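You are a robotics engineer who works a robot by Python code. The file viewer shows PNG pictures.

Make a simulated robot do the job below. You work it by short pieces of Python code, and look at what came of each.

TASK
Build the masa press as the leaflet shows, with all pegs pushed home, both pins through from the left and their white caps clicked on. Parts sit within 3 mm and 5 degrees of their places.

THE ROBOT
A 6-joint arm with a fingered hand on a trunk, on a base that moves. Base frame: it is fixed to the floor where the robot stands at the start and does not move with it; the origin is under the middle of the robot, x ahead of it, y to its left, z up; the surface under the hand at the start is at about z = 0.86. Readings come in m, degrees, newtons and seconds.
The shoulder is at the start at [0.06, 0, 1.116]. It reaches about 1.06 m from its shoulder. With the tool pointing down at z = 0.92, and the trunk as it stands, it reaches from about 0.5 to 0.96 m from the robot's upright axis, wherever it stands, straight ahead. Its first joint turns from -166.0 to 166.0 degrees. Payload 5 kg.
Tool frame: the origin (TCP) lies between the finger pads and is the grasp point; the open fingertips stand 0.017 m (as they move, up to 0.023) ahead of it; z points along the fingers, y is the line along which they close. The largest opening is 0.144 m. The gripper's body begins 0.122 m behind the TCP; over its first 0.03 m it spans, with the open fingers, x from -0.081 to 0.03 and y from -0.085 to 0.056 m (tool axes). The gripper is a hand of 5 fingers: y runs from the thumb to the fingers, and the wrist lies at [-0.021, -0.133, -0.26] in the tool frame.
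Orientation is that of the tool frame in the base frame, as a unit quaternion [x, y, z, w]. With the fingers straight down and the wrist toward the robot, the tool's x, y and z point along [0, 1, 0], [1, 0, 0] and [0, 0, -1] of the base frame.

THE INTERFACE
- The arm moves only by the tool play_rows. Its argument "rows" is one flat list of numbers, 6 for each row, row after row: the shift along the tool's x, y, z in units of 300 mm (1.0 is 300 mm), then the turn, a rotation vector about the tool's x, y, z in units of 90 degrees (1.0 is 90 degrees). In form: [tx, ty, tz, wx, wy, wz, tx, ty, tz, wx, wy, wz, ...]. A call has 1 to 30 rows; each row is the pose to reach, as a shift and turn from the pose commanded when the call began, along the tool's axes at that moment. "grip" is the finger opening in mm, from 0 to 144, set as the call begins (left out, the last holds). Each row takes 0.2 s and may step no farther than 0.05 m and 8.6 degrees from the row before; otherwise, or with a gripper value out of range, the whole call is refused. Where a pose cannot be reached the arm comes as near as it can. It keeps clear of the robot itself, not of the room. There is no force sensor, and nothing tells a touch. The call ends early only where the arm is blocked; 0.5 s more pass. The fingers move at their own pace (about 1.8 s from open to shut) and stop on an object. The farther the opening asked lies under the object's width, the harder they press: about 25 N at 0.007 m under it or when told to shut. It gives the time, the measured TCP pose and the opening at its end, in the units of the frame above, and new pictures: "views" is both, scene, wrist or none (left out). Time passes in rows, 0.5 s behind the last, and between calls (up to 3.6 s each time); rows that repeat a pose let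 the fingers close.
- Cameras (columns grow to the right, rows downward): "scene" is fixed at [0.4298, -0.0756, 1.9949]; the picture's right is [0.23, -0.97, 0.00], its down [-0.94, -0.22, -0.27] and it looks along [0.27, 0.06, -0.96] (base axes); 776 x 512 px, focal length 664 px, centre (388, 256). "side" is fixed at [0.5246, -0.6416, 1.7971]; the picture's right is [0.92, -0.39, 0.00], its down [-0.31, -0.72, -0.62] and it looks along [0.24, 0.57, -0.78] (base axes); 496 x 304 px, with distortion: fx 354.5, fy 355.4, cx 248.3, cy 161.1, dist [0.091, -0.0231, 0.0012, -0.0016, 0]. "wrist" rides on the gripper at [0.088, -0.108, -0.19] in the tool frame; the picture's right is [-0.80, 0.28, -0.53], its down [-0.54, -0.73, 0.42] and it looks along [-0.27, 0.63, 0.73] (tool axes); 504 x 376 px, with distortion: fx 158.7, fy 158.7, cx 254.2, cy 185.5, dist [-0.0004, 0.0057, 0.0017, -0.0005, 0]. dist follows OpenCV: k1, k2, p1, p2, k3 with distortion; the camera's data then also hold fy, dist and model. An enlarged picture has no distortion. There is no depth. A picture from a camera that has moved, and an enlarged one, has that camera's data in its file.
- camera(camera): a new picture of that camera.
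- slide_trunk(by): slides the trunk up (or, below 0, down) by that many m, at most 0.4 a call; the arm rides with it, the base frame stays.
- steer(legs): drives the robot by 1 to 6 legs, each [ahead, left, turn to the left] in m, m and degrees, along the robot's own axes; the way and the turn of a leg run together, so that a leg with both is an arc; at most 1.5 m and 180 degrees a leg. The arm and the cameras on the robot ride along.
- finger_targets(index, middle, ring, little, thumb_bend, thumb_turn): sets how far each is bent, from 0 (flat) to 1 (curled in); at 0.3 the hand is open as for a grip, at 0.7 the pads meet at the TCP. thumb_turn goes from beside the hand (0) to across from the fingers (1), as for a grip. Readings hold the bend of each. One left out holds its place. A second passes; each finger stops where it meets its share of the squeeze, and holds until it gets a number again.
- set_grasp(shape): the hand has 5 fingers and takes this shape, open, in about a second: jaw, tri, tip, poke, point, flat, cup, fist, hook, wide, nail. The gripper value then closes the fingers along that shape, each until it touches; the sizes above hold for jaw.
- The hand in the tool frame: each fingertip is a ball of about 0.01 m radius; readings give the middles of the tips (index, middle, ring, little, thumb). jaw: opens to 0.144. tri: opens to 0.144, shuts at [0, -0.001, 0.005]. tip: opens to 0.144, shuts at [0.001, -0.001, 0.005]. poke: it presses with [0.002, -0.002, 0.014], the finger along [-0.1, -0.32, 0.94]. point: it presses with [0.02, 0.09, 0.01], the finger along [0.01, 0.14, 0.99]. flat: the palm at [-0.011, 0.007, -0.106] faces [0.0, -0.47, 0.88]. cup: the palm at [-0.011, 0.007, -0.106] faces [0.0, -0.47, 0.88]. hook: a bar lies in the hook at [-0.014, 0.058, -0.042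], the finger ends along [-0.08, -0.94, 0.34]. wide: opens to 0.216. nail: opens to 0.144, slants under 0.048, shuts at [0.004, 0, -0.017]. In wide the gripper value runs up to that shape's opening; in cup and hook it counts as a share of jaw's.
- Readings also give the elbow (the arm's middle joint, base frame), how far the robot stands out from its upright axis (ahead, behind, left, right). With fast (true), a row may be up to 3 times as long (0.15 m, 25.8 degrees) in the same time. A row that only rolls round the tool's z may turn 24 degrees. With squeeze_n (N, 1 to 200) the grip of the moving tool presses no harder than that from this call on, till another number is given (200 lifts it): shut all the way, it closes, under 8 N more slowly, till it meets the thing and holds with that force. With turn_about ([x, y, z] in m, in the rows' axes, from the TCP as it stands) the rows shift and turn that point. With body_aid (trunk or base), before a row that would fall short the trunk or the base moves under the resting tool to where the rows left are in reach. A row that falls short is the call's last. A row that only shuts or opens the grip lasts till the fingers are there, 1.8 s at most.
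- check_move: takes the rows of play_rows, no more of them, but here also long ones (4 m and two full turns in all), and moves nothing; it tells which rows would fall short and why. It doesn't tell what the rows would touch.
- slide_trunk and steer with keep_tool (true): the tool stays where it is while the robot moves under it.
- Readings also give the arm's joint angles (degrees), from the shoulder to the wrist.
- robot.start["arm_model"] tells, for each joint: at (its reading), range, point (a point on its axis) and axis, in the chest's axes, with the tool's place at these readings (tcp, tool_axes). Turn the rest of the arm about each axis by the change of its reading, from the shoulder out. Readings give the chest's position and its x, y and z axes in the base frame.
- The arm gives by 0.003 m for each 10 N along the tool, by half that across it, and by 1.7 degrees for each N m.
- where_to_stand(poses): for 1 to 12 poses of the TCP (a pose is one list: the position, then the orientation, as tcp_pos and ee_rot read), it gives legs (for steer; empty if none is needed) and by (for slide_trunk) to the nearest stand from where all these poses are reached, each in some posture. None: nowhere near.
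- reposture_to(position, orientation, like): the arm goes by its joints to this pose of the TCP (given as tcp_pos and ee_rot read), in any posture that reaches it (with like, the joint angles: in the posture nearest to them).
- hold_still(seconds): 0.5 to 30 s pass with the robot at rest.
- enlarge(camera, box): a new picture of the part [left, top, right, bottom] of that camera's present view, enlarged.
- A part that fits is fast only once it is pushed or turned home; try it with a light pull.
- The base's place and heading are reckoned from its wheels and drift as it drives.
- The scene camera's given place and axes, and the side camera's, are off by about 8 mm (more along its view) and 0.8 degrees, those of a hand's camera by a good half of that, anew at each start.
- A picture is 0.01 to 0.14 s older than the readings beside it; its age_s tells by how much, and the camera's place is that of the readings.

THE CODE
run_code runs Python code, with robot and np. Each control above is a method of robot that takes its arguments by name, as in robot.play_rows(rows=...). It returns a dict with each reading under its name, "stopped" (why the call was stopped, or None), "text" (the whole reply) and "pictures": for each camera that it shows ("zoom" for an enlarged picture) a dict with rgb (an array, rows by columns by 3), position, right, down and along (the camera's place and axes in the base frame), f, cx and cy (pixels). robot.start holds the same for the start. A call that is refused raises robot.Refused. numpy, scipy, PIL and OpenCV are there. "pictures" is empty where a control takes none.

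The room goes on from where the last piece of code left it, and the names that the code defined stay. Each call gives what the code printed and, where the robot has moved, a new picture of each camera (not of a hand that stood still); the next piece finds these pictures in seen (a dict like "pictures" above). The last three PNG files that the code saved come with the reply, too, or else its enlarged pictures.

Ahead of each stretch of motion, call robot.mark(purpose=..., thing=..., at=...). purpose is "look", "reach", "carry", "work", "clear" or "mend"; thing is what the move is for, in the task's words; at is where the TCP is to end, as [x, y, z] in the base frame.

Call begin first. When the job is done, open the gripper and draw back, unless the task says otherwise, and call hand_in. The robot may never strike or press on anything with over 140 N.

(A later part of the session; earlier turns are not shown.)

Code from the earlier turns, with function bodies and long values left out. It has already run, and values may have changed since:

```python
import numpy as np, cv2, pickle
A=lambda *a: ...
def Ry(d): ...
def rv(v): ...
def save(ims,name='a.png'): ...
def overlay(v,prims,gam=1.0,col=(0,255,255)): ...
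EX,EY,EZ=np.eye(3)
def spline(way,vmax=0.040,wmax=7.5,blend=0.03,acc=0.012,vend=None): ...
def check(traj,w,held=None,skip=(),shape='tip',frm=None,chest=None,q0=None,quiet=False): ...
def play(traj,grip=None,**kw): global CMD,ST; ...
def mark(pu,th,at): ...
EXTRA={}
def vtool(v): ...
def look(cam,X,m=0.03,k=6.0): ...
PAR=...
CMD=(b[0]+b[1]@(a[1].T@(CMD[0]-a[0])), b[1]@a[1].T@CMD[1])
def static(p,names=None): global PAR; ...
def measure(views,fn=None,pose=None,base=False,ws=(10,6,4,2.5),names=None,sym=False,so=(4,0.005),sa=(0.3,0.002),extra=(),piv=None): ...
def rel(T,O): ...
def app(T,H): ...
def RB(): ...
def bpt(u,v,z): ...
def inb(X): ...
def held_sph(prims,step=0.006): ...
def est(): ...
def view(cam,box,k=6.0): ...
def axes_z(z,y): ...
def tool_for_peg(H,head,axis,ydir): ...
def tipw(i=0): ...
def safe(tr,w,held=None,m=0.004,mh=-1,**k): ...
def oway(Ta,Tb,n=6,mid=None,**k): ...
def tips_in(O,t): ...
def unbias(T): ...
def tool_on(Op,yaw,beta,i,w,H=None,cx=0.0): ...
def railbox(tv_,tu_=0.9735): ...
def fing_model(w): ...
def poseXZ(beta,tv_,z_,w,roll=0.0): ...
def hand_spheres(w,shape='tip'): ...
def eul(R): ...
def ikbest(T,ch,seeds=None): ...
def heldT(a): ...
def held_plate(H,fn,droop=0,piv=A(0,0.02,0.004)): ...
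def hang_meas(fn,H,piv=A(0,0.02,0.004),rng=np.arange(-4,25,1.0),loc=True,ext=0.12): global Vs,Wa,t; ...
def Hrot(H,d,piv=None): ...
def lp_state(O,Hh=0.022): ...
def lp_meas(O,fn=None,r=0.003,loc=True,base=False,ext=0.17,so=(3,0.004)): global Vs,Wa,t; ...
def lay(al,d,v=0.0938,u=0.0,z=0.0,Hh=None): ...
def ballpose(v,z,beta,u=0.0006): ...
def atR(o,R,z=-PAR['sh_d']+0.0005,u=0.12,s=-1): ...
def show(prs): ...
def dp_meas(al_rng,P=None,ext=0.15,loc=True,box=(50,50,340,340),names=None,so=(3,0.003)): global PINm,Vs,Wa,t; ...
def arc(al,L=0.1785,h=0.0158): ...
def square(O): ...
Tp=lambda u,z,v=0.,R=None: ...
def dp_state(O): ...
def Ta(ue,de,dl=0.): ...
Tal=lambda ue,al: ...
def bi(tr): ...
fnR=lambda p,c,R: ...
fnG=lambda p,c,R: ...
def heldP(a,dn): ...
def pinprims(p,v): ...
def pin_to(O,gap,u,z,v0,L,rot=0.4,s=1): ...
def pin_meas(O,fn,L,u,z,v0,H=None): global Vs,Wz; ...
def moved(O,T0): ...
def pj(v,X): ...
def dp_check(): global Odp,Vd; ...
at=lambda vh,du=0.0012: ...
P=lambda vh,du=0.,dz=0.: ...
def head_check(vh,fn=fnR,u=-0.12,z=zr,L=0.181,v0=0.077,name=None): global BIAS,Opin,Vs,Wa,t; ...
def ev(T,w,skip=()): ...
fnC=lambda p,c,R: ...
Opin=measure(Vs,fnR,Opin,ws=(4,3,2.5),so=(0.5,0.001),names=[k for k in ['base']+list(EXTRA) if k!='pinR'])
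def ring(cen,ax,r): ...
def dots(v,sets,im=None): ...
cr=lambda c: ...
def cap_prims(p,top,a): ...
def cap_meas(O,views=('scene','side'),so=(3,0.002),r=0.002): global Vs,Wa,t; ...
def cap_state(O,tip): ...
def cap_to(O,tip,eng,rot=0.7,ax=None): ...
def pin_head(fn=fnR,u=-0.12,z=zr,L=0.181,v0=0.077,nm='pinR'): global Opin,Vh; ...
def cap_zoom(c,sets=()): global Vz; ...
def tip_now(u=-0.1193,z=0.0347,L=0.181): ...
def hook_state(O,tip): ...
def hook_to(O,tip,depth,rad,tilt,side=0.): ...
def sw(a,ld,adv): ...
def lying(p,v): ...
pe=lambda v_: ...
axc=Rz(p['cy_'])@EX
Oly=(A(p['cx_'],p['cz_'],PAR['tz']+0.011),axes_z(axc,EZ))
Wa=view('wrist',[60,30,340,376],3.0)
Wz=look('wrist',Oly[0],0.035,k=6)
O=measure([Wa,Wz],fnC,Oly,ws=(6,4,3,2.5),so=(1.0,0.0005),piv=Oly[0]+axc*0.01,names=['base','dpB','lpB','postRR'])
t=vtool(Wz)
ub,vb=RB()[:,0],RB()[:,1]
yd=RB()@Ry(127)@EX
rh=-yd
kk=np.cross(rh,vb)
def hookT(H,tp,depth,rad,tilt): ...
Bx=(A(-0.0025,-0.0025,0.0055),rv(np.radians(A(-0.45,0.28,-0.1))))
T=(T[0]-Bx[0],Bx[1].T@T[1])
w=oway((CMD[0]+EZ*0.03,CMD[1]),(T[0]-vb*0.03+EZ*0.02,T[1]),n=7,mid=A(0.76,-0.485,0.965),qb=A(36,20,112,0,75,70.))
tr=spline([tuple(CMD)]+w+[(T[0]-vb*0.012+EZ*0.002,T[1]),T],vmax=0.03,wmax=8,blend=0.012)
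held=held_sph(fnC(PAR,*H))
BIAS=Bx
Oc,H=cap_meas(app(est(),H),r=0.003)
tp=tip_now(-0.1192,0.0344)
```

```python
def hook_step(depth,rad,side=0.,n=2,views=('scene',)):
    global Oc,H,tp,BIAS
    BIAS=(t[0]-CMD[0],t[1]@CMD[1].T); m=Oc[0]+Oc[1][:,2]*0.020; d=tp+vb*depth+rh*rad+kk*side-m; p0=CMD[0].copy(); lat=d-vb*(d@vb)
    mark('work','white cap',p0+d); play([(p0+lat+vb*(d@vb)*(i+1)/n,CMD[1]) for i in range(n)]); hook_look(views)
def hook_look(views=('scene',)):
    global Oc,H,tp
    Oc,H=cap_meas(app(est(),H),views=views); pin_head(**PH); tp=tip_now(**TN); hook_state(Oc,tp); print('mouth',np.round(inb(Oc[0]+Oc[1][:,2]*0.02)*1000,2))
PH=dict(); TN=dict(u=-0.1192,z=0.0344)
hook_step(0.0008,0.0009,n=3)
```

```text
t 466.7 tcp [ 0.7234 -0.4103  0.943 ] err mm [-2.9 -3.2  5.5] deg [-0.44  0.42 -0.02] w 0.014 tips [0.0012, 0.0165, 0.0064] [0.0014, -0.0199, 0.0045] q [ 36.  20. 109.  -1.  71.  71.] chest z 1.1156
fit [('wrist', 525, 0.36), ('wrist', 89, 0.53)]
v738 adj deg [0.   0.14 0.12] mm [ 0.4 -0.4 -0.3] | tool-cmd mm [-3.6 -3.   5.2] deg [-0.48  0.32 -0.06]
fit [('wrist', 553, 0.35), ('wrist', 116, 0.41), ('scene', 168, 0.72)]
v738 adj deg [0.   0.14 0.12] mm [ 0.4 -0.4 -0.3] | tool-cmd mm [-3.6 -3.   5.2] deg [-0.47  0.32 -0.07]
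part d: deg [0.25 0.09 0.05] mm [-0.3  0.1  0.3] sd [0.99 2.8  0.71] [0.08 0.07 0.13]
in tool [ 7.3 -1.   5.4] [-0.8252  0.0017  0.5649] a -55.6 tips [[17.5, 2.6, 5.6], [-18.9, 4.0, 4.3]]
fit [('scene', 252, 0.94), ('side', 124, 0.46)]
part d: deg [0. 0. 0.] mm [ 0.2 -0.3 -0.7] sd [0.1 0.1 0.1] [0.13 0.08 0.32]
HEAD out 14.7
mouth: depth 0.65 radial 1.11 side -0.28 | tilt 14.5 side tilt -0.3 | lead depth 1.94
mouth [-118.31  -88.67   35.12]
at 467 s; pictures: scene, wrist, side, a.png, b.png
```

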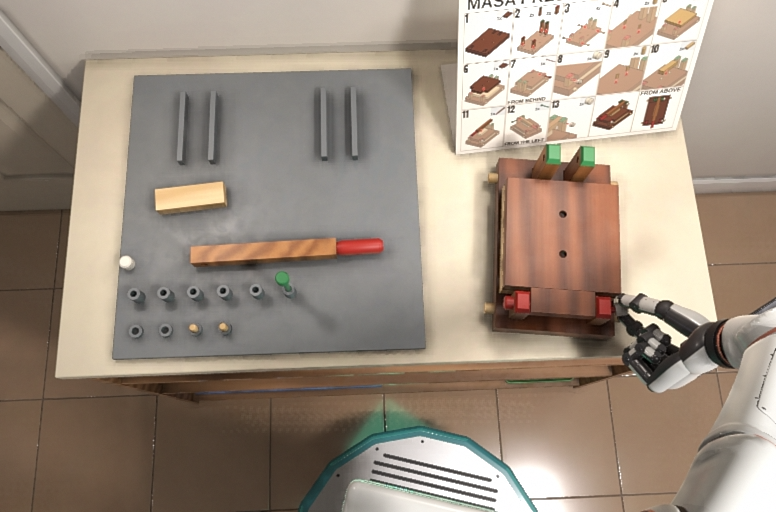

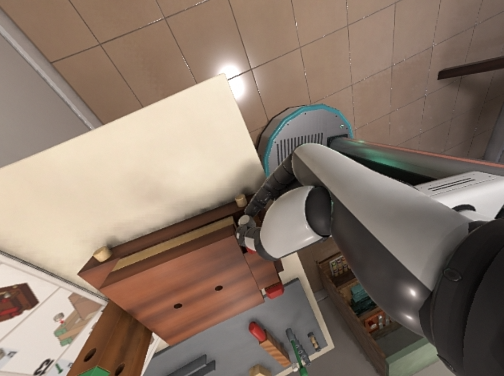

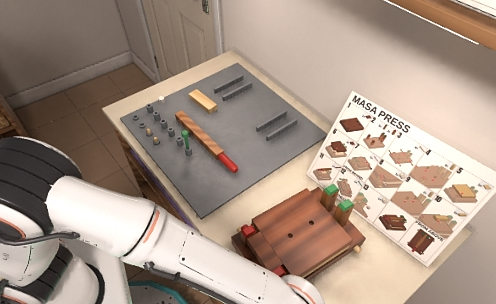

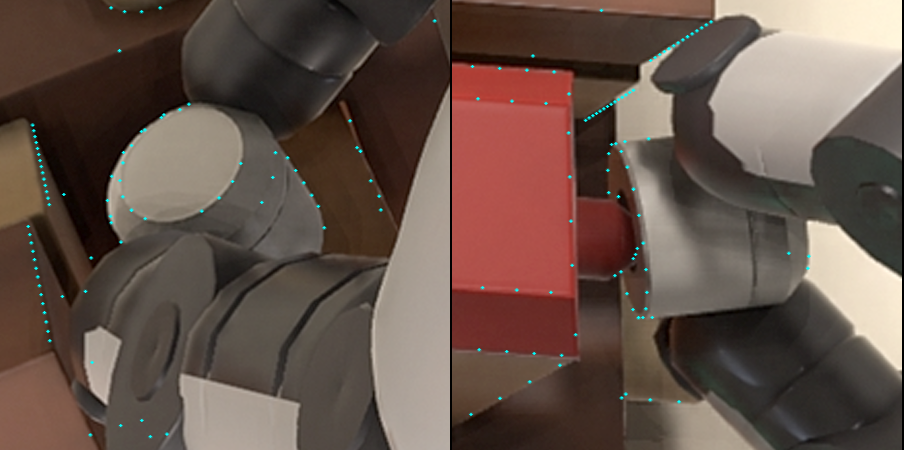

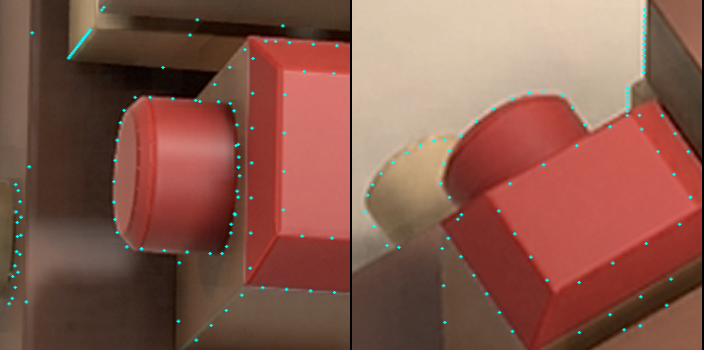

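```python
hook_step(0.0028,0.0006,0.0,n=2)
```

```text
t 467.6 tcp [ 0.7246 -0.4077  0.9431] err mm [-0.8 -2.6  5.8] deg [-0.44  0.42 -0.02] w 0.0142 tips [0.0012, 0.0165, 0.0064] [0.0014, -0.0199, 0.0045] q [ 36.  20. 109.  -1.  70.  71.] chest z 1.1156
fit [('wrist', 529, 0.34), ('wrist', 90, 0.61)]
v743 adj deg [-0.03  0.02  0.02] mm [ 0.8 -0.   0.3] | tool-cmd mm [-2.9 -3.   5.4] deg [-0.5   0.34 -0.05]
fit [('wrist', 554, 0.33), ('wrist', 116, 0.42), ('scene', 152, 0.72)]
v743 adj deg [-0.02  0.01  0.02] mm [ 0.8 -0.   0.3] | tool-cmd mm [-2.9 -3.   5.4] deg [-0.5   0.34 -0.05]
part d: deg [0.13 0.22 0.87] mm [0.1 0.  0.5] sd [1.01 2.79 0.7 ] [0.07 0.07 0.13]
in tool [ 7.3 -1.   5.5] [-0.8331  0.0081  0.5531] a -56.4 tips [[17.5, 2.6, 5.7], [-18.9, 4.1, 4.2]]
fit [('scene', 256, 0.96), ('side', 125, 0.49)]
part d: deg [-0. -0.  0.] mm [ 0.1 -0.2 -0.3] sd [0.1 0.1 0.1] [0.12 0.07 0.28]
HEAD out 14.7
mouth: depth 2.64 radial 1.10 side -0.29 | tilt 14.9 side tilt 0.5 | lead depth 3.97
mouth [-118.31  -86.65   35.1 ]
at 468 s; pictures: scene, wrist, side, a.png, b.png
```

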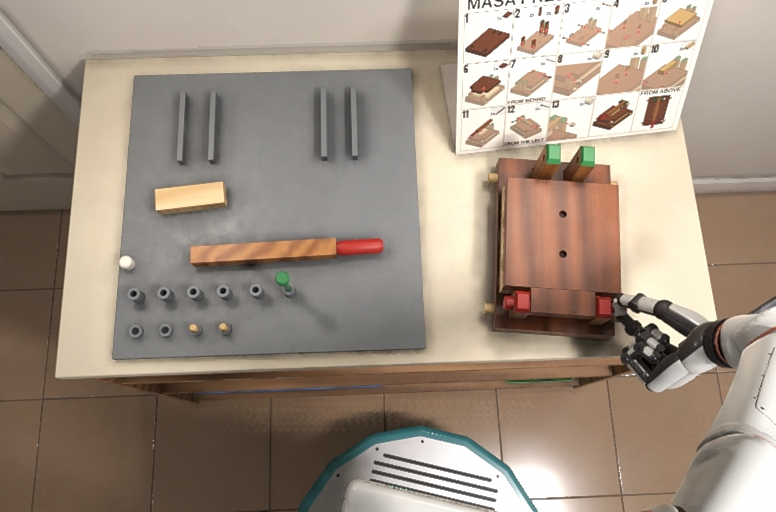

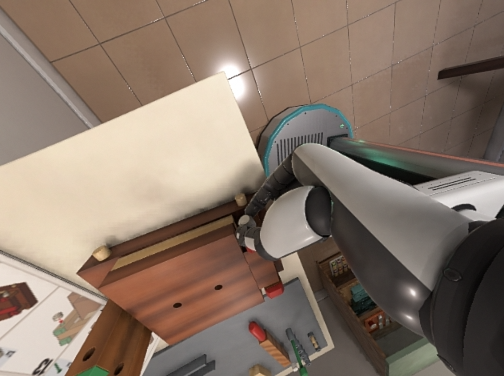

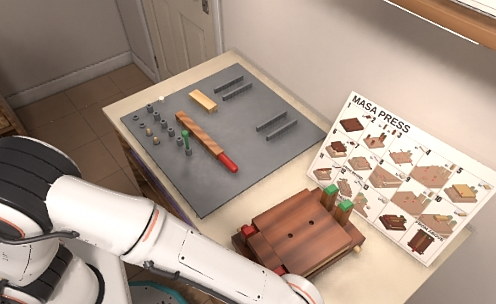

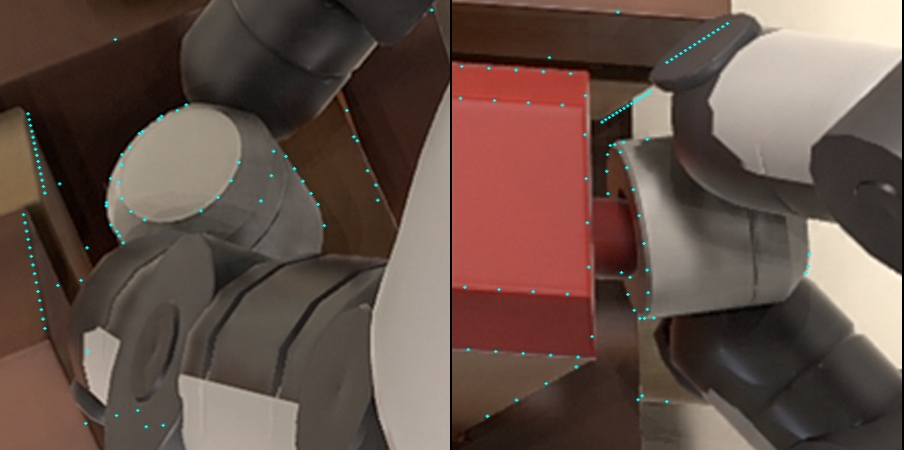

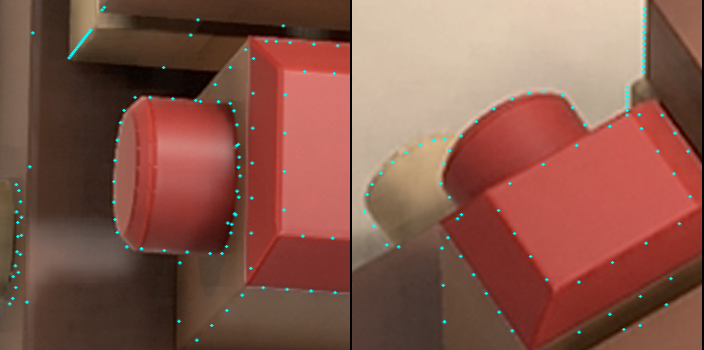

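```python
BIAS=(t[0]-CMD[0],t[1]@CMD[1].T)
piv=tp+vb*0.0037+rh*0.006; p0,R0=CMD[0].copy(),CMD[1].copy()
way=[sw(0,0.0009,0.0003),sw(0,0.0017,0.0004),sw(2,0.0021,0.0005),sw(6,0.0022,0.0006),sw(10.5,0.0022,0.0008),sw(14.8,0.0022,0.001)]
r=check(bi(way),0.021)
mark('work','white cap',way[-1][0]); play(way); hook_look(('scene','side'))
```

```text
rows 6 | hand [('dpB', 4, 0), ('postRR', 8, 0), ('pinR', 8, 5), ('base', 9, 5)] | held [] | ik bad [] | q end [ 40.  23. 108.   6.  78.  69.] max dq [1. 1. 1. 2. 2. 1.] min|q5| 70.0
t 469.3 tcp [ 0.7198 -0.4078  0.938 ] err mm [-1.5 -4.5  5.4] deg [-0.36  0.3   0.02] w 0.013 tips [0.0012, 0.0165, 0.0064] [0.0014, -0.0199, 0.0045] q [ 41.  24. 108.   6.  78.  69.] chest z 1.1156
fit [('wrist', 1075, 0.31), ('wrist', 97, 0.59)]
v748 adj deg [ 0.1  -0.24  0.09] mm [-0.4  0.2 -0.7] | tool-cmd mm [-3.2 -2.8  4.7] deg [-0.4   0.09  0.04]
fit [('wrist', 1100, 0.3), ('wrist', 122, 0.42), ('scene', 157, 0.71), ('side', 166, 0.51)]
v748 adj deg [ 0.1  -0.26  0.09] mm [-0.4  0.2 -0.7] | tool-cmd mm [-3.3 -2.8  4.7] deg [-0.4   0.08  0.04]
part d: deg [2.58 0.44 1.47] mm [-0.2  0.5 -0.2] sd [0.72 2.95 0.4 ] [0.08 0.1  0.12]
in tool [ 7.5 -0.9  6. ] [-0.8575 -0.0134  0.5142] a -59.1 tips [[17.5, 2.8, 5.4], [-18.9, 4.5, 4.8]]
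fit [('scene', 257, 1.1), ('side', 155, 0.46)]
part d: deg [-0. -0. -0.] mm [0.1 0.1 0. ] sd [0.1 0.1 0.1] [0.12 0.08 0.28]
HEAD out 15.0
mouth: depth 5.41 radial -0.93 side 0.15 | tilt -1.1 side tilt 3.2 | lead depth 5.31
mouth [-119.88  -83.62   33.75]
at 469 s; pictures: scene, wrist, side, a.png, b.png
```

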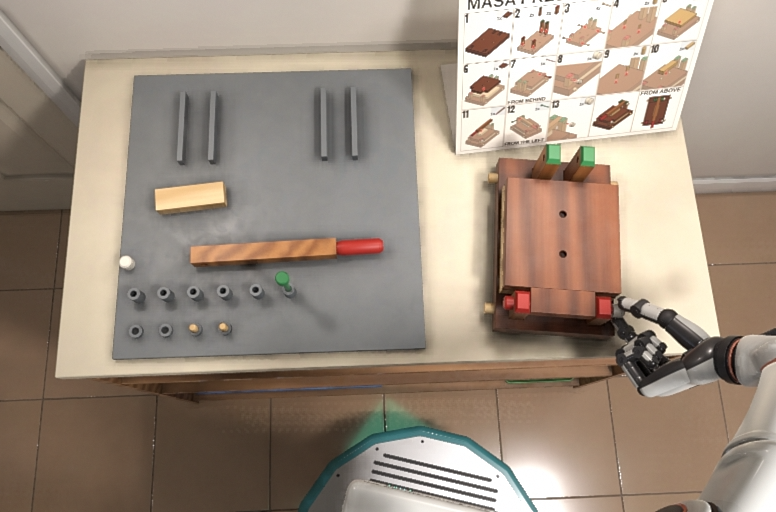

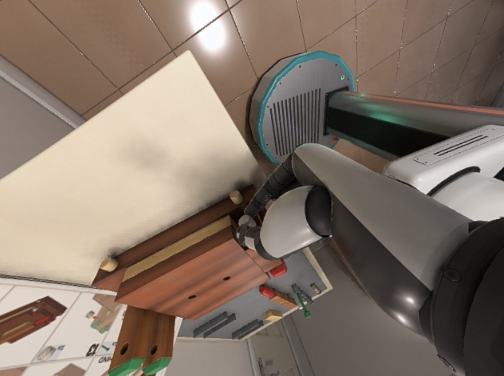

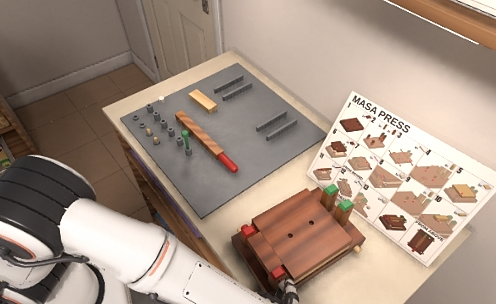

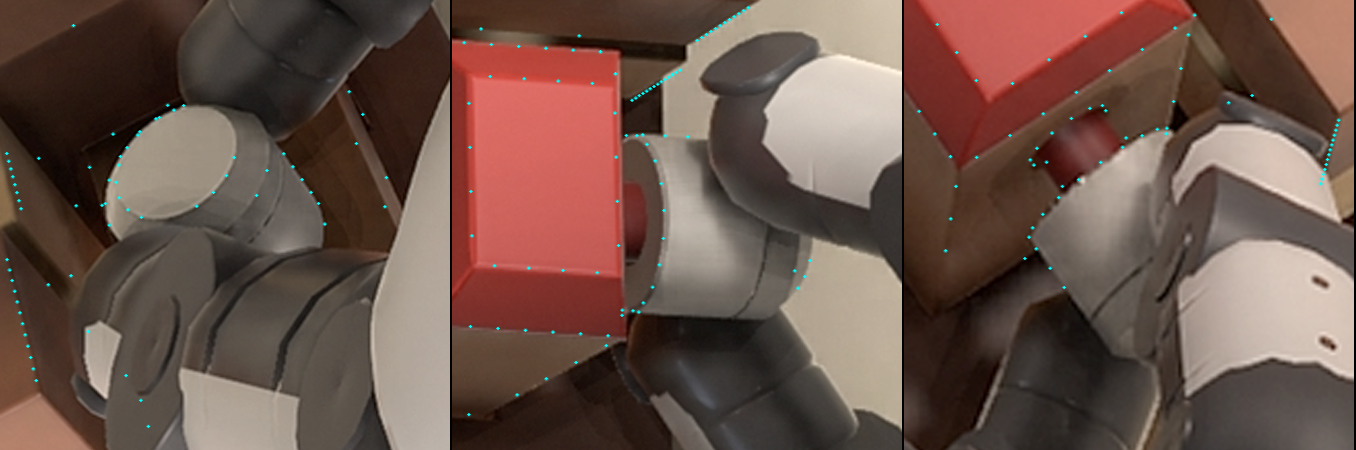

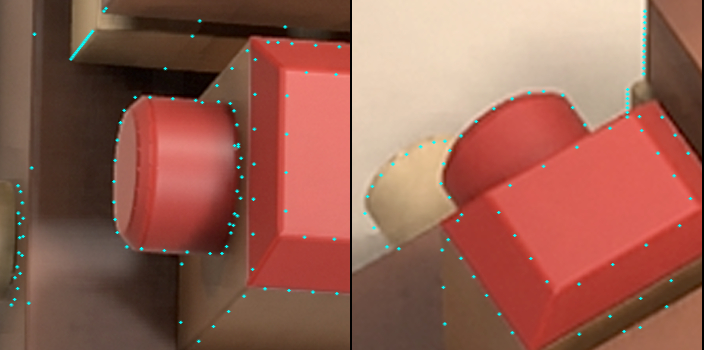

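```python
def cap_adv(d,dr=0.,ds=0.,n=3,f=1.0):
    global BIAS
    BIAS=(t[0]-CMD[0],t[1]@CMD[1].T); m=Oc[0]+Oc[1][:,2]*0.020; w=np.cross(Oc[1][:,2],vb)*f; M=rv(w); T=(M@(CMD[0]-m)+m+rh*dr+kk*ds,M@CMD[1])
    way=[(T[0]+vb*d*(i+0.5)/(n-0.5),T[1]) for i in range(n)]; mark('work','white cap',way[-1][0]); play(way); hook_look(('scene','side'))
cap_adv(0.0035,0.0001,-0.0001,n=4,f=0.9)
```

```text
t 470.4 tcp [ 0.7183 -0.4035  0.9386] err mm [-2.2 -3.7  5.3] deg [-0.27  0.15 -0.14] w 0.016 tips [0.0006, 0.0177, 0.0059] [-0.0006, -0.0203, 0.0043] q [ 40.  21. 111.   7.  74.  72.] chest z 1.1155
fit [('wrist', 1074, 0.32), ('wrist', 101, 0.7)]
v754 adj deg [ 0.01 -0.04 -0.09] mm [ 0.  -0.2  0.1] | tool-cmd mm [-3.2 -3.   4.8] deg [-0.39  0.04 -0.04]
fit [('wrist', 1101, 0.3), ('wrist', 129, 0.36), ('scene', 156, 0.62), ('side', 154, 0.37)]
v754 adj deg [ 0.01 -0.04 -0.09] mm [ 0.  -0.2  0.1] | tool-cmd mm [-3.2 -3.   4.8] deg [-0.39  0.04 -0.04]
part d: deg [-1.11 -0.18 -0.63] mm [-0.1 -0.3 -0. ] sd [0.65 2.96 0.34] [0.07 0.1  0.11]
in tool [ 7.3 -0.8  5.4] [-0.8475 -0.0033  0.5308] a -57.9 tips [[18.6, 3.1, 5.9], [-19.4, 5.3, 6.2]]
fit [('scene', 257, 1.0), ('side', 156, 0.46)]
part d: deg [-0. -0. -0.] mm [ 0.  -0.1 -0.1] sd [0.1 0.1 0.1] [0.12 0.08 0.28]
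HEAD out 15.4
mouth: depth 7.91 radial -1.01 side 0.20 | tilt 0.4 side tilt -0.9 | lead depth 7.95
mouth [-119.96  -80.68   33.71]
at 470 s; pictures: scene, wrist, side, a.png, b.png
```

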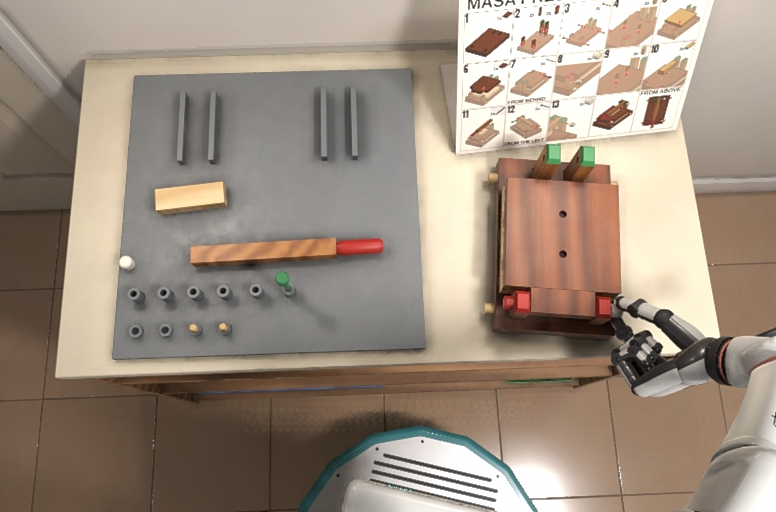

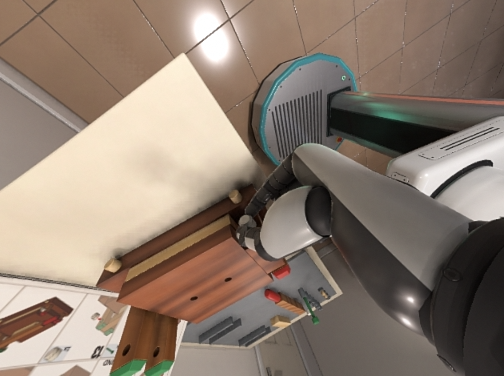

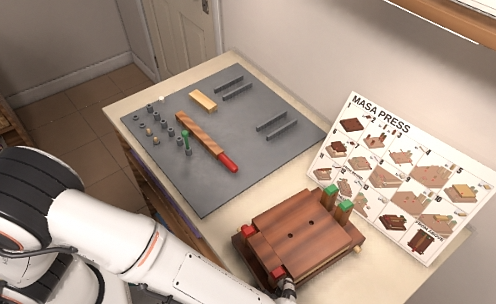

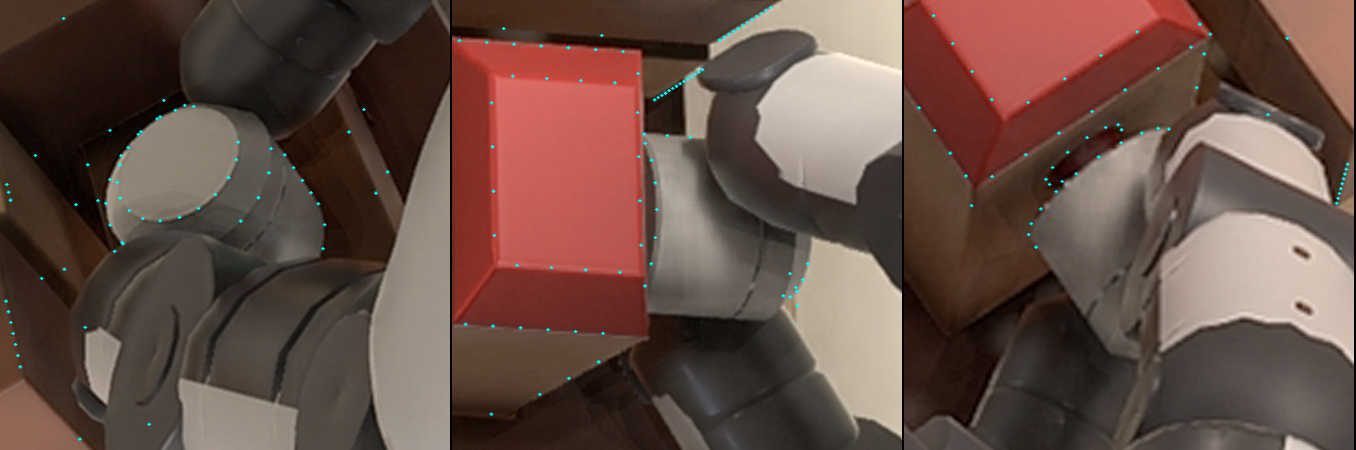

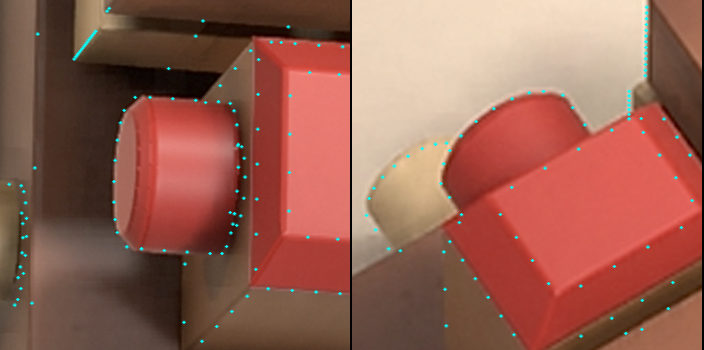

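```python
cap_adv(0.002,0.0,0.0,n=2,f=0.5)
```

```text
t 471.2 tcp [ 0.7177 -0.4023  0.9375] err mm [-2.5 -4.5  4.3] deg [-0.75 -0.06 -0.33] w 0.0162 tips [0.0006, 0.0177, 0.0059] [-0.0006, -0.0203, 0.0043] q [ 40.  21. 111.   7.  73.  72.] chest z 1.1156
fit [('wrist', 1074, 0.32), ('wrist', 101, 0.73)]
v760 adj deg [-0.41 -0.11 -0.22] mm [-0.1 -0.5 -0.2] | tool-cmd mm [-3.4 -3.5  4.7] deg [-0.81 -0.07 -0.26]
fit [('wrist', 1101, 0.31), ('wrist', 131, 0.36), ('scene', 154, 0.71), ('side', 150, 0.41)]
v760 adj deg [-0.41 -0.12 -0.22] mm [-0.1 -0.5 -0.2] | tool-cmd mm [-3.4 -3.5  4.7] deg [-0.81 -0.07 -0.26]
part d: deg [ 0.05  0.   -0.83] mm [-0.   0.   0.1] sd [0.63 2.97 0.37] [0.06 0.1  0.12]
in tool [ 7.3 -1.   5.3] [-0.8455 -0.0163  0.5338] a -57.7 tips [[18.8, 3.0, 5.7], [-19.2, 5.2, 6.5]]
fit [('scene', 260, 1.03), ('side', 155, 0.48)]
part d: deg [-0. -0. -0.] mm [ 0.  -0.1 -0. ] sd [0.1 0.1 0.1] [0.12 0.07 0.27]
HEAD out 15.5
mouth: depth 9.24 radial -0.89 side 0.19 | tilt -0.3 side tilt -1.1 | lead depth 9.21
mouth [-119.89  -79.26   33.8 ]
at 471 s; pictures: scene, wrist, side, a.png, b.png
```

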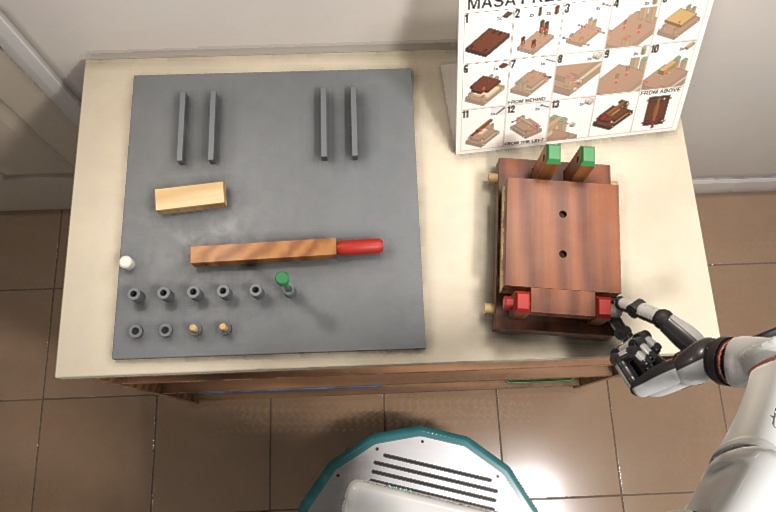

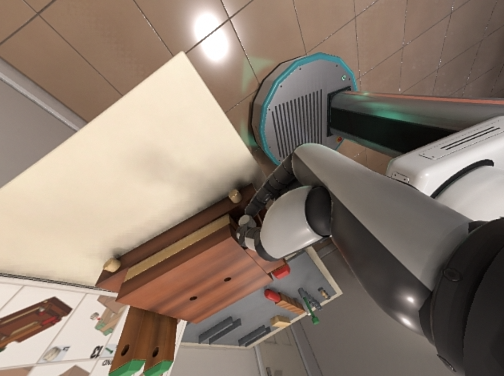

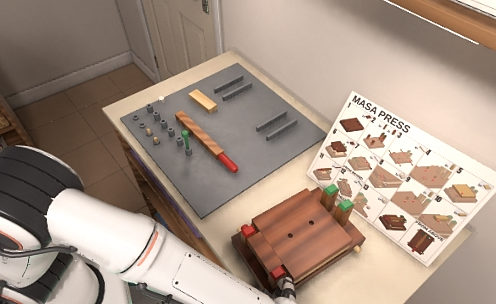

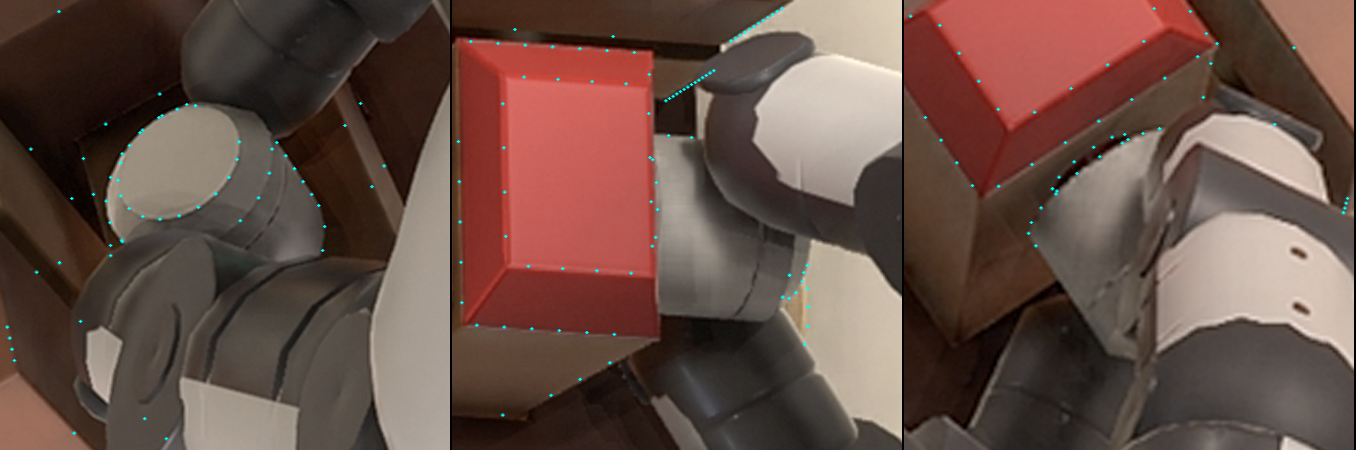

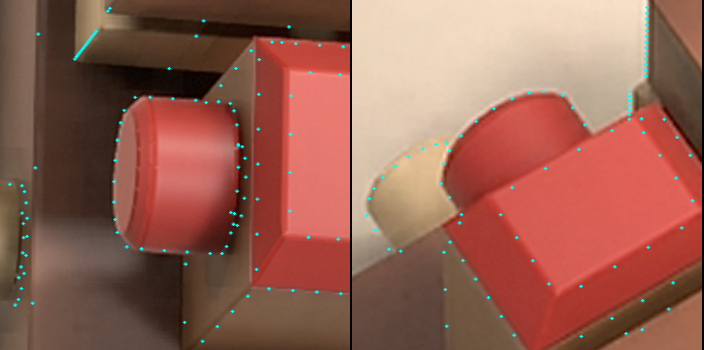

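```python
cap_adv(0.0032,0.0,0.0,n=3,f=0.5)
```

```text
t 471.9 tcp [ 0.7189 -0.4007  0.9376] err mm [-0.9 -6.   4.5] deg [-0.29  0.26 -0.12] w 0.0161 tips [0.0006, 0.0177, 0.0059] [-0.0006, -0.0203, 0.0043] q [ 40.  21. 111.   7.  74.  71.] chest z 1.1155
fit [('wrist', 1070, 0.31), ('wrist', 94, 0.65)]
v766 adj deg [ 0.36  0.14 -0.05] mm [ 0.4 -1.4 -0.2] | tool-cmd mm [-2.9 -4.9  4.5] deg [-0.45  0.07 -0.31]
fit [('wrist', 1098, 0.3), ('wrist', 125, 0.39), ('scene', 151, 0.7), ('side', 142, 0.45)]
v766 adj deg [ 0.36  0.12 -0.05] mm [ 0.5 -1.4 -0.2] | tool-cmd mm [-2.9 -4.9  4.4] deg [-0.44  0.05 -0.31]
part d: deg [0.62 0.09 0.44] mm [ 0.1 -0.1  0.2] sd [0.67 2.96 0.39] [0.07 0.1  0.13]
in tool [ 7.4 -1.1  5.3] [-0.8505 -0.0147  0.5258] a -58.3 tips [[18.9, 3.0, 5.8], [-19.1, 5.1, 6.6]]
fit [('scene', 258, 1.02), ('side', 155, 0.5)]
part d: deg [ 0.  0. -0.] mm [ 0. -0.  0.] sd [0.1 0.1 0.1] [0.12 0.07 0.28]
HEAD out 16.0
mouth: depth 10.49 radial -0.80 side 0.12 | tilt -0.4 side tilt 0.2 | lead depth 10.45
mouth [-119.78  -77.52   33.83]
at 472 s; pictures: scene, wrist, side, a.png, b.png
```

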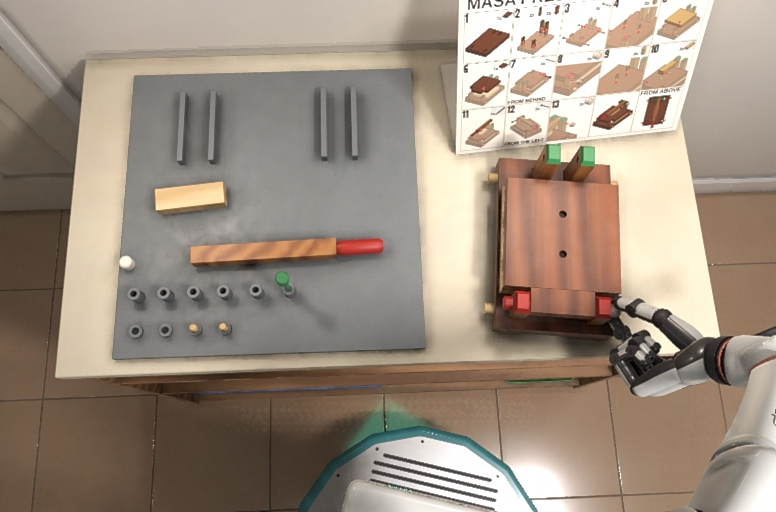

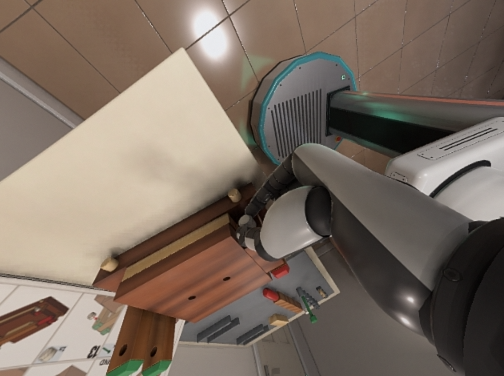

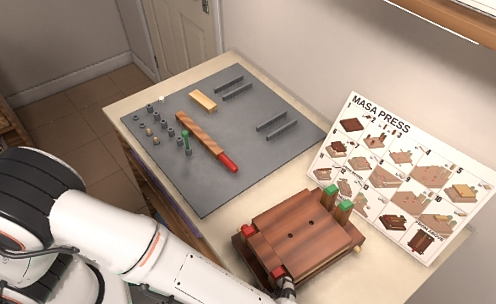

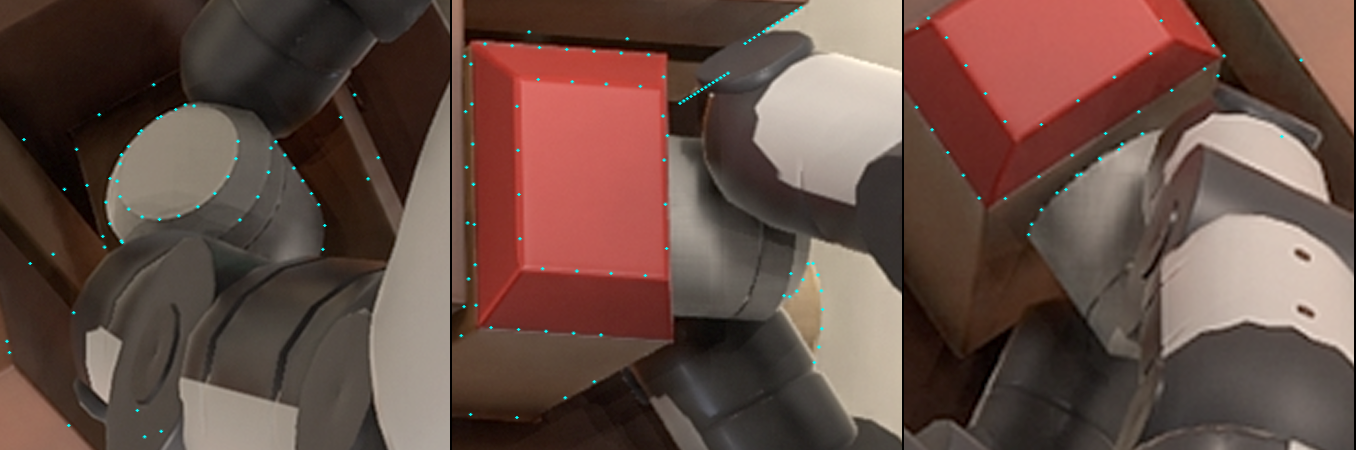

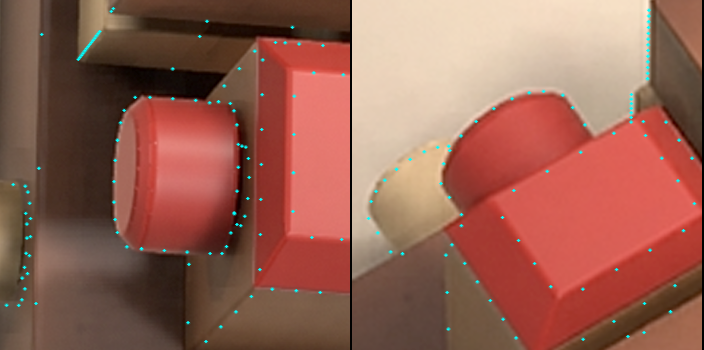

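```python
BIAS=(t[0]-CMD[0],t[1]@CMD[1].T); Pin_=tuple(CMD); p0=CMD[0].copy()
way=[(p0-vb*d+rh*0.0002,CMD[1]) for d in(0.0015,0.003,0.004)]; mark('work','white cap',way[-1][0]); play(way); hook_look(('scene','side'))
```

```text
t 472.7 tcp [ 0.7176 -0.4013  0.9385] err mm [-3.  -2.7  5.2] deg [-0.35  0.18 -0.17] w 0.0131 tips [0.0006, 0.0177, 0.0059] [-0.0006, -0.0203, 0.0043] q [ 40.  21. 111.   7.  74.  71.] chest z 1.1155
fit [('wrist', 1068, 0.32), ('wrist', 98, 0.67)]
v772 adj deg [0.02 0.   0.03] mm [-0.8  3.5  0. ] | tool-cmd mm [-3.7 -1.4  4.5] deg [-0.42  0.06 -0.28]
coarse [-0.7  1.7  1. ]
fit [('wrist', 1088, 0.31), ('wrist', 121, 0.53), ('scene', 149, 0.73), ('side', 155, 0.42)]
v772 adj deg [0.02 0.01 0.03] mm [-0.8  3.5  0.1] | tool-cmd mm [-3.7 -1.4  4.5] deg [-0.43  0.07 -0.28]
part d: deg [0.66 0.1  0.54] mm [-0.   1.3 -0.4] sd [0.71 2.96 0.45] [0.1  0.14 0.16]
in tool [ 7.8 -1.5  4.8] [-0.8576 -0.0184  0.514 ] a -59.1 tips [[19.3, 2.6, 6.4], [-18.6, 4.8, 7.3]]
fit [('scene', 259, 0.99), ('side', 156, 0.4)]
part d: deg [0. 0. 0.] mm [-0.   0.1  0.1] sd [0.1 0.1 0.1] [0.12 0.07 0.28]
HEAD out 16.0
mouth: depth 9.47 radial -0.18 side 0.91 | tilt -0.6 side tilt 1.0 | lead depth 9.42
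mouth [-120.03  -78.51   34.8 ]
at 473 s; pictures: scene, wrist, side, a.png, b.png
```

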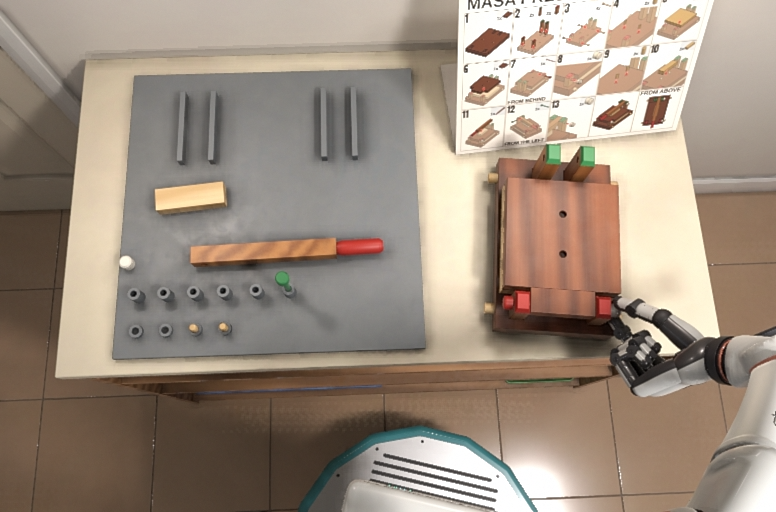

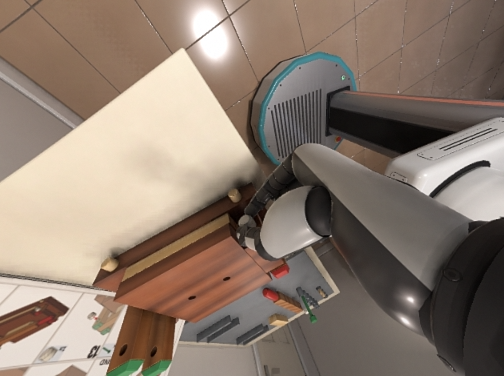

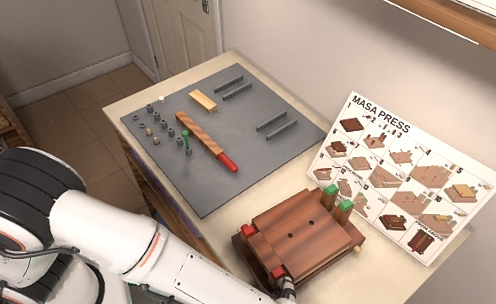

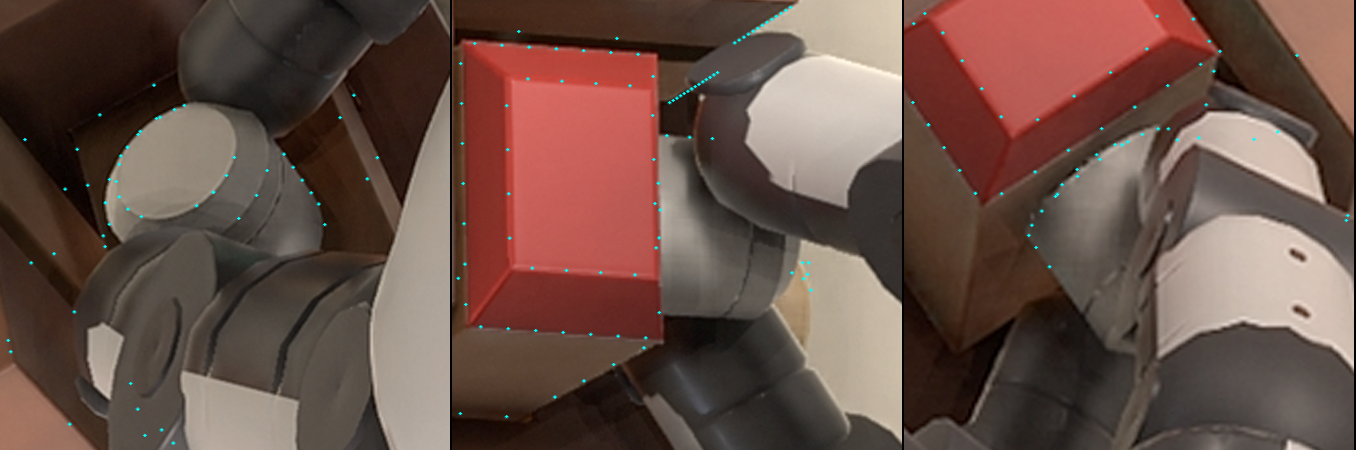

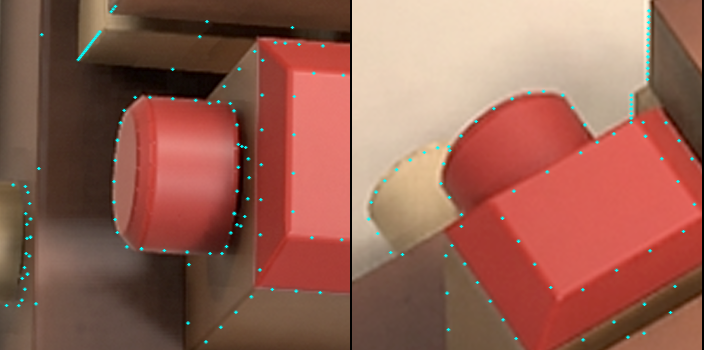

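```python
BIAS=(t[0]-CMD[0],t[1]@CMD[1].T)
O_=(bpt(-0.1198,-0.0978,0.0339),axes_z(vb,Oc[1][:,1]))
Oc,H=cap_meas(O_,r=0.0006); hook_state(Oc,tp); print('mouth',np.round(inb(Oc[0]+Oc[1][:,2]*0.02)*1000,2)); print(np.round(RB().T@BIAS[0]*1000,1))
for i in(0,4): print(np.round(inb(tipw(i))*1000,1))
```

```text
fit [('wrist', 1066, 0.32), ('wrist', 99, 0.65)]
v778 adj deg [ 0.01 -0.02  0.  ] mm [-0.  -0.  -0.1] | tool-cmd mm [-3.7 -1.4  4.5] deg [-0.42  0.05 -0.27]
fit [('wrist', 1087, 0.3), ('wrist', 119, 0.41), ('scene', 149, 0.76), ('side', 152, 0.36)]
v778 adj deg [ 0.01 -0.02  0.  ] mm [ 0.  -0.  -0.1] | tool-cmd mm [-3.7 -1.4  4.5] deg [-0.42  0.05 -0.27]
part d: deg [0.77 0.13 0.58] mm [-0.1 -0.   0.2] sd [0.75 2.96 0.45] [0.08 0.19 0.22]
in tool [ 7.5 -1.2  5.4] [-0.8568 -0.0126  0.5155] a -59.0 tips [[19.0, 3.1, 5.9], [-19.0, 5.2, 6.6]]
mouth: depth 10.04 radial -0.63 side 0.42 | tilt -0.3 side tilt 0.9 | lead depth 10.02
mouth [-119.92  -77.94   34.15]
[-3.9 -0.8  4.5]
[-133.7  -92.    20.6]
[-112.6  -91.5   52.3]
at 473 s; pictures: a.png
```

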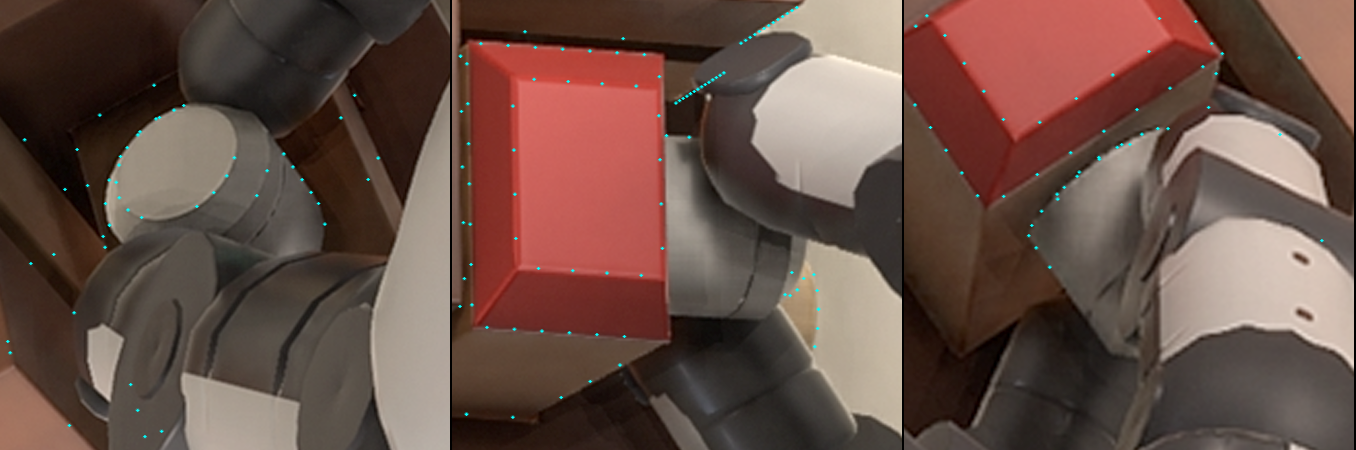

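```python
p0=CMD[0].copy(); way=[(p0+vb*d+rh*0.0003,CMD[1]) for d in(0.0015,0.003)]; mark('work','white cap',way[-1][0]); play(way)
play([CMD]*3,grip=0,squeeze_n=1.5)
BIAS=(BIAS[0]-vb*0.0025,BIAS[1])
Oc,H=cap_meas(O_,r=0.0008); pin_head(); tp=tip_now(**TN); hook_state(Oc,tp); print('mouth',np.round(inb(Oc[0]+Oc[1][:,2]*0.02)*1000,2))
```

```text
t 474.0 tcp [ 0.7179 -0.3992  0.9383] err mm [-2.4 -3.6  4.8] deg [-0.34  0.23 -0.26] w 0.0131 tips [0.0006, 0.0177, 0.0059] [0.0003, -0.0185, 0.0044] q [ 40.  21. 111.   7.  74.  71.] chest z 1.1156
t 475.1 tcp [ 0.7175 -0.399   0.9381] err mm [-2.8 -3.4  4.6] deg [-0.34  0.23 -0.26] w 0.0129 tips [0.0012, 0.018, 0.0069] [0.0008, -0.02, 0.0042] q [ 40.  21. 111.   7.  74.  71.] chest z 1.1156
fit [('wrist', 1066, 0.33), ('wrist', 101, 0.61)]
v782 adj deg [-0.07  0.02 -0.02] mm [-0.9  0.8  0.1] | tool-cmd mm [-4.2 -3.1  4.5] deg [-0.49  0.07 -0.29]
fit [('wrist', 1088, 0.32), ('wrist', 129, 0.49), ('scene', 145, 0.61), ('side', 146, 0.62)]
v782 adj deg [-0.06  0.01 -0.02] mm [-0.9  0.7  0. ] | tool-cmd mm [-4.2 -3.1  4.5] deg [-0.48  0.06 -0.29]
part d: deg [ 0.07  0.01 -0.34] mm [-0.1  0.4 -0. ] sd [0.74 2.96 0.44] [0.07 0.15 0.17]
in tool [ 8.3 -1.4  5.9] [-0.8467 -0.013   0.5319] a -57.9 tips [[19.5, 2.9, 6.3], [-18.5, 5.5, 5.7]]
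fit [('scene', 256, 1.13), ('side', 157, 0.41)]
part d: deg [ 0.  0. -0.] mm [-0.   0.  -0.1] sd [0.1 0.1 0.1] [0.12 0.07 0.28]
HEAD out 16.6
mouth: depth 10.44 radial -0.65 side -0.20 | tilt -0.3 side tilt -0.2 | lead depth 10.41
mouth [-119.43  -76.99   33.76]
at 475 s; pictures: scene, wrist, side, a.png, b.png
```

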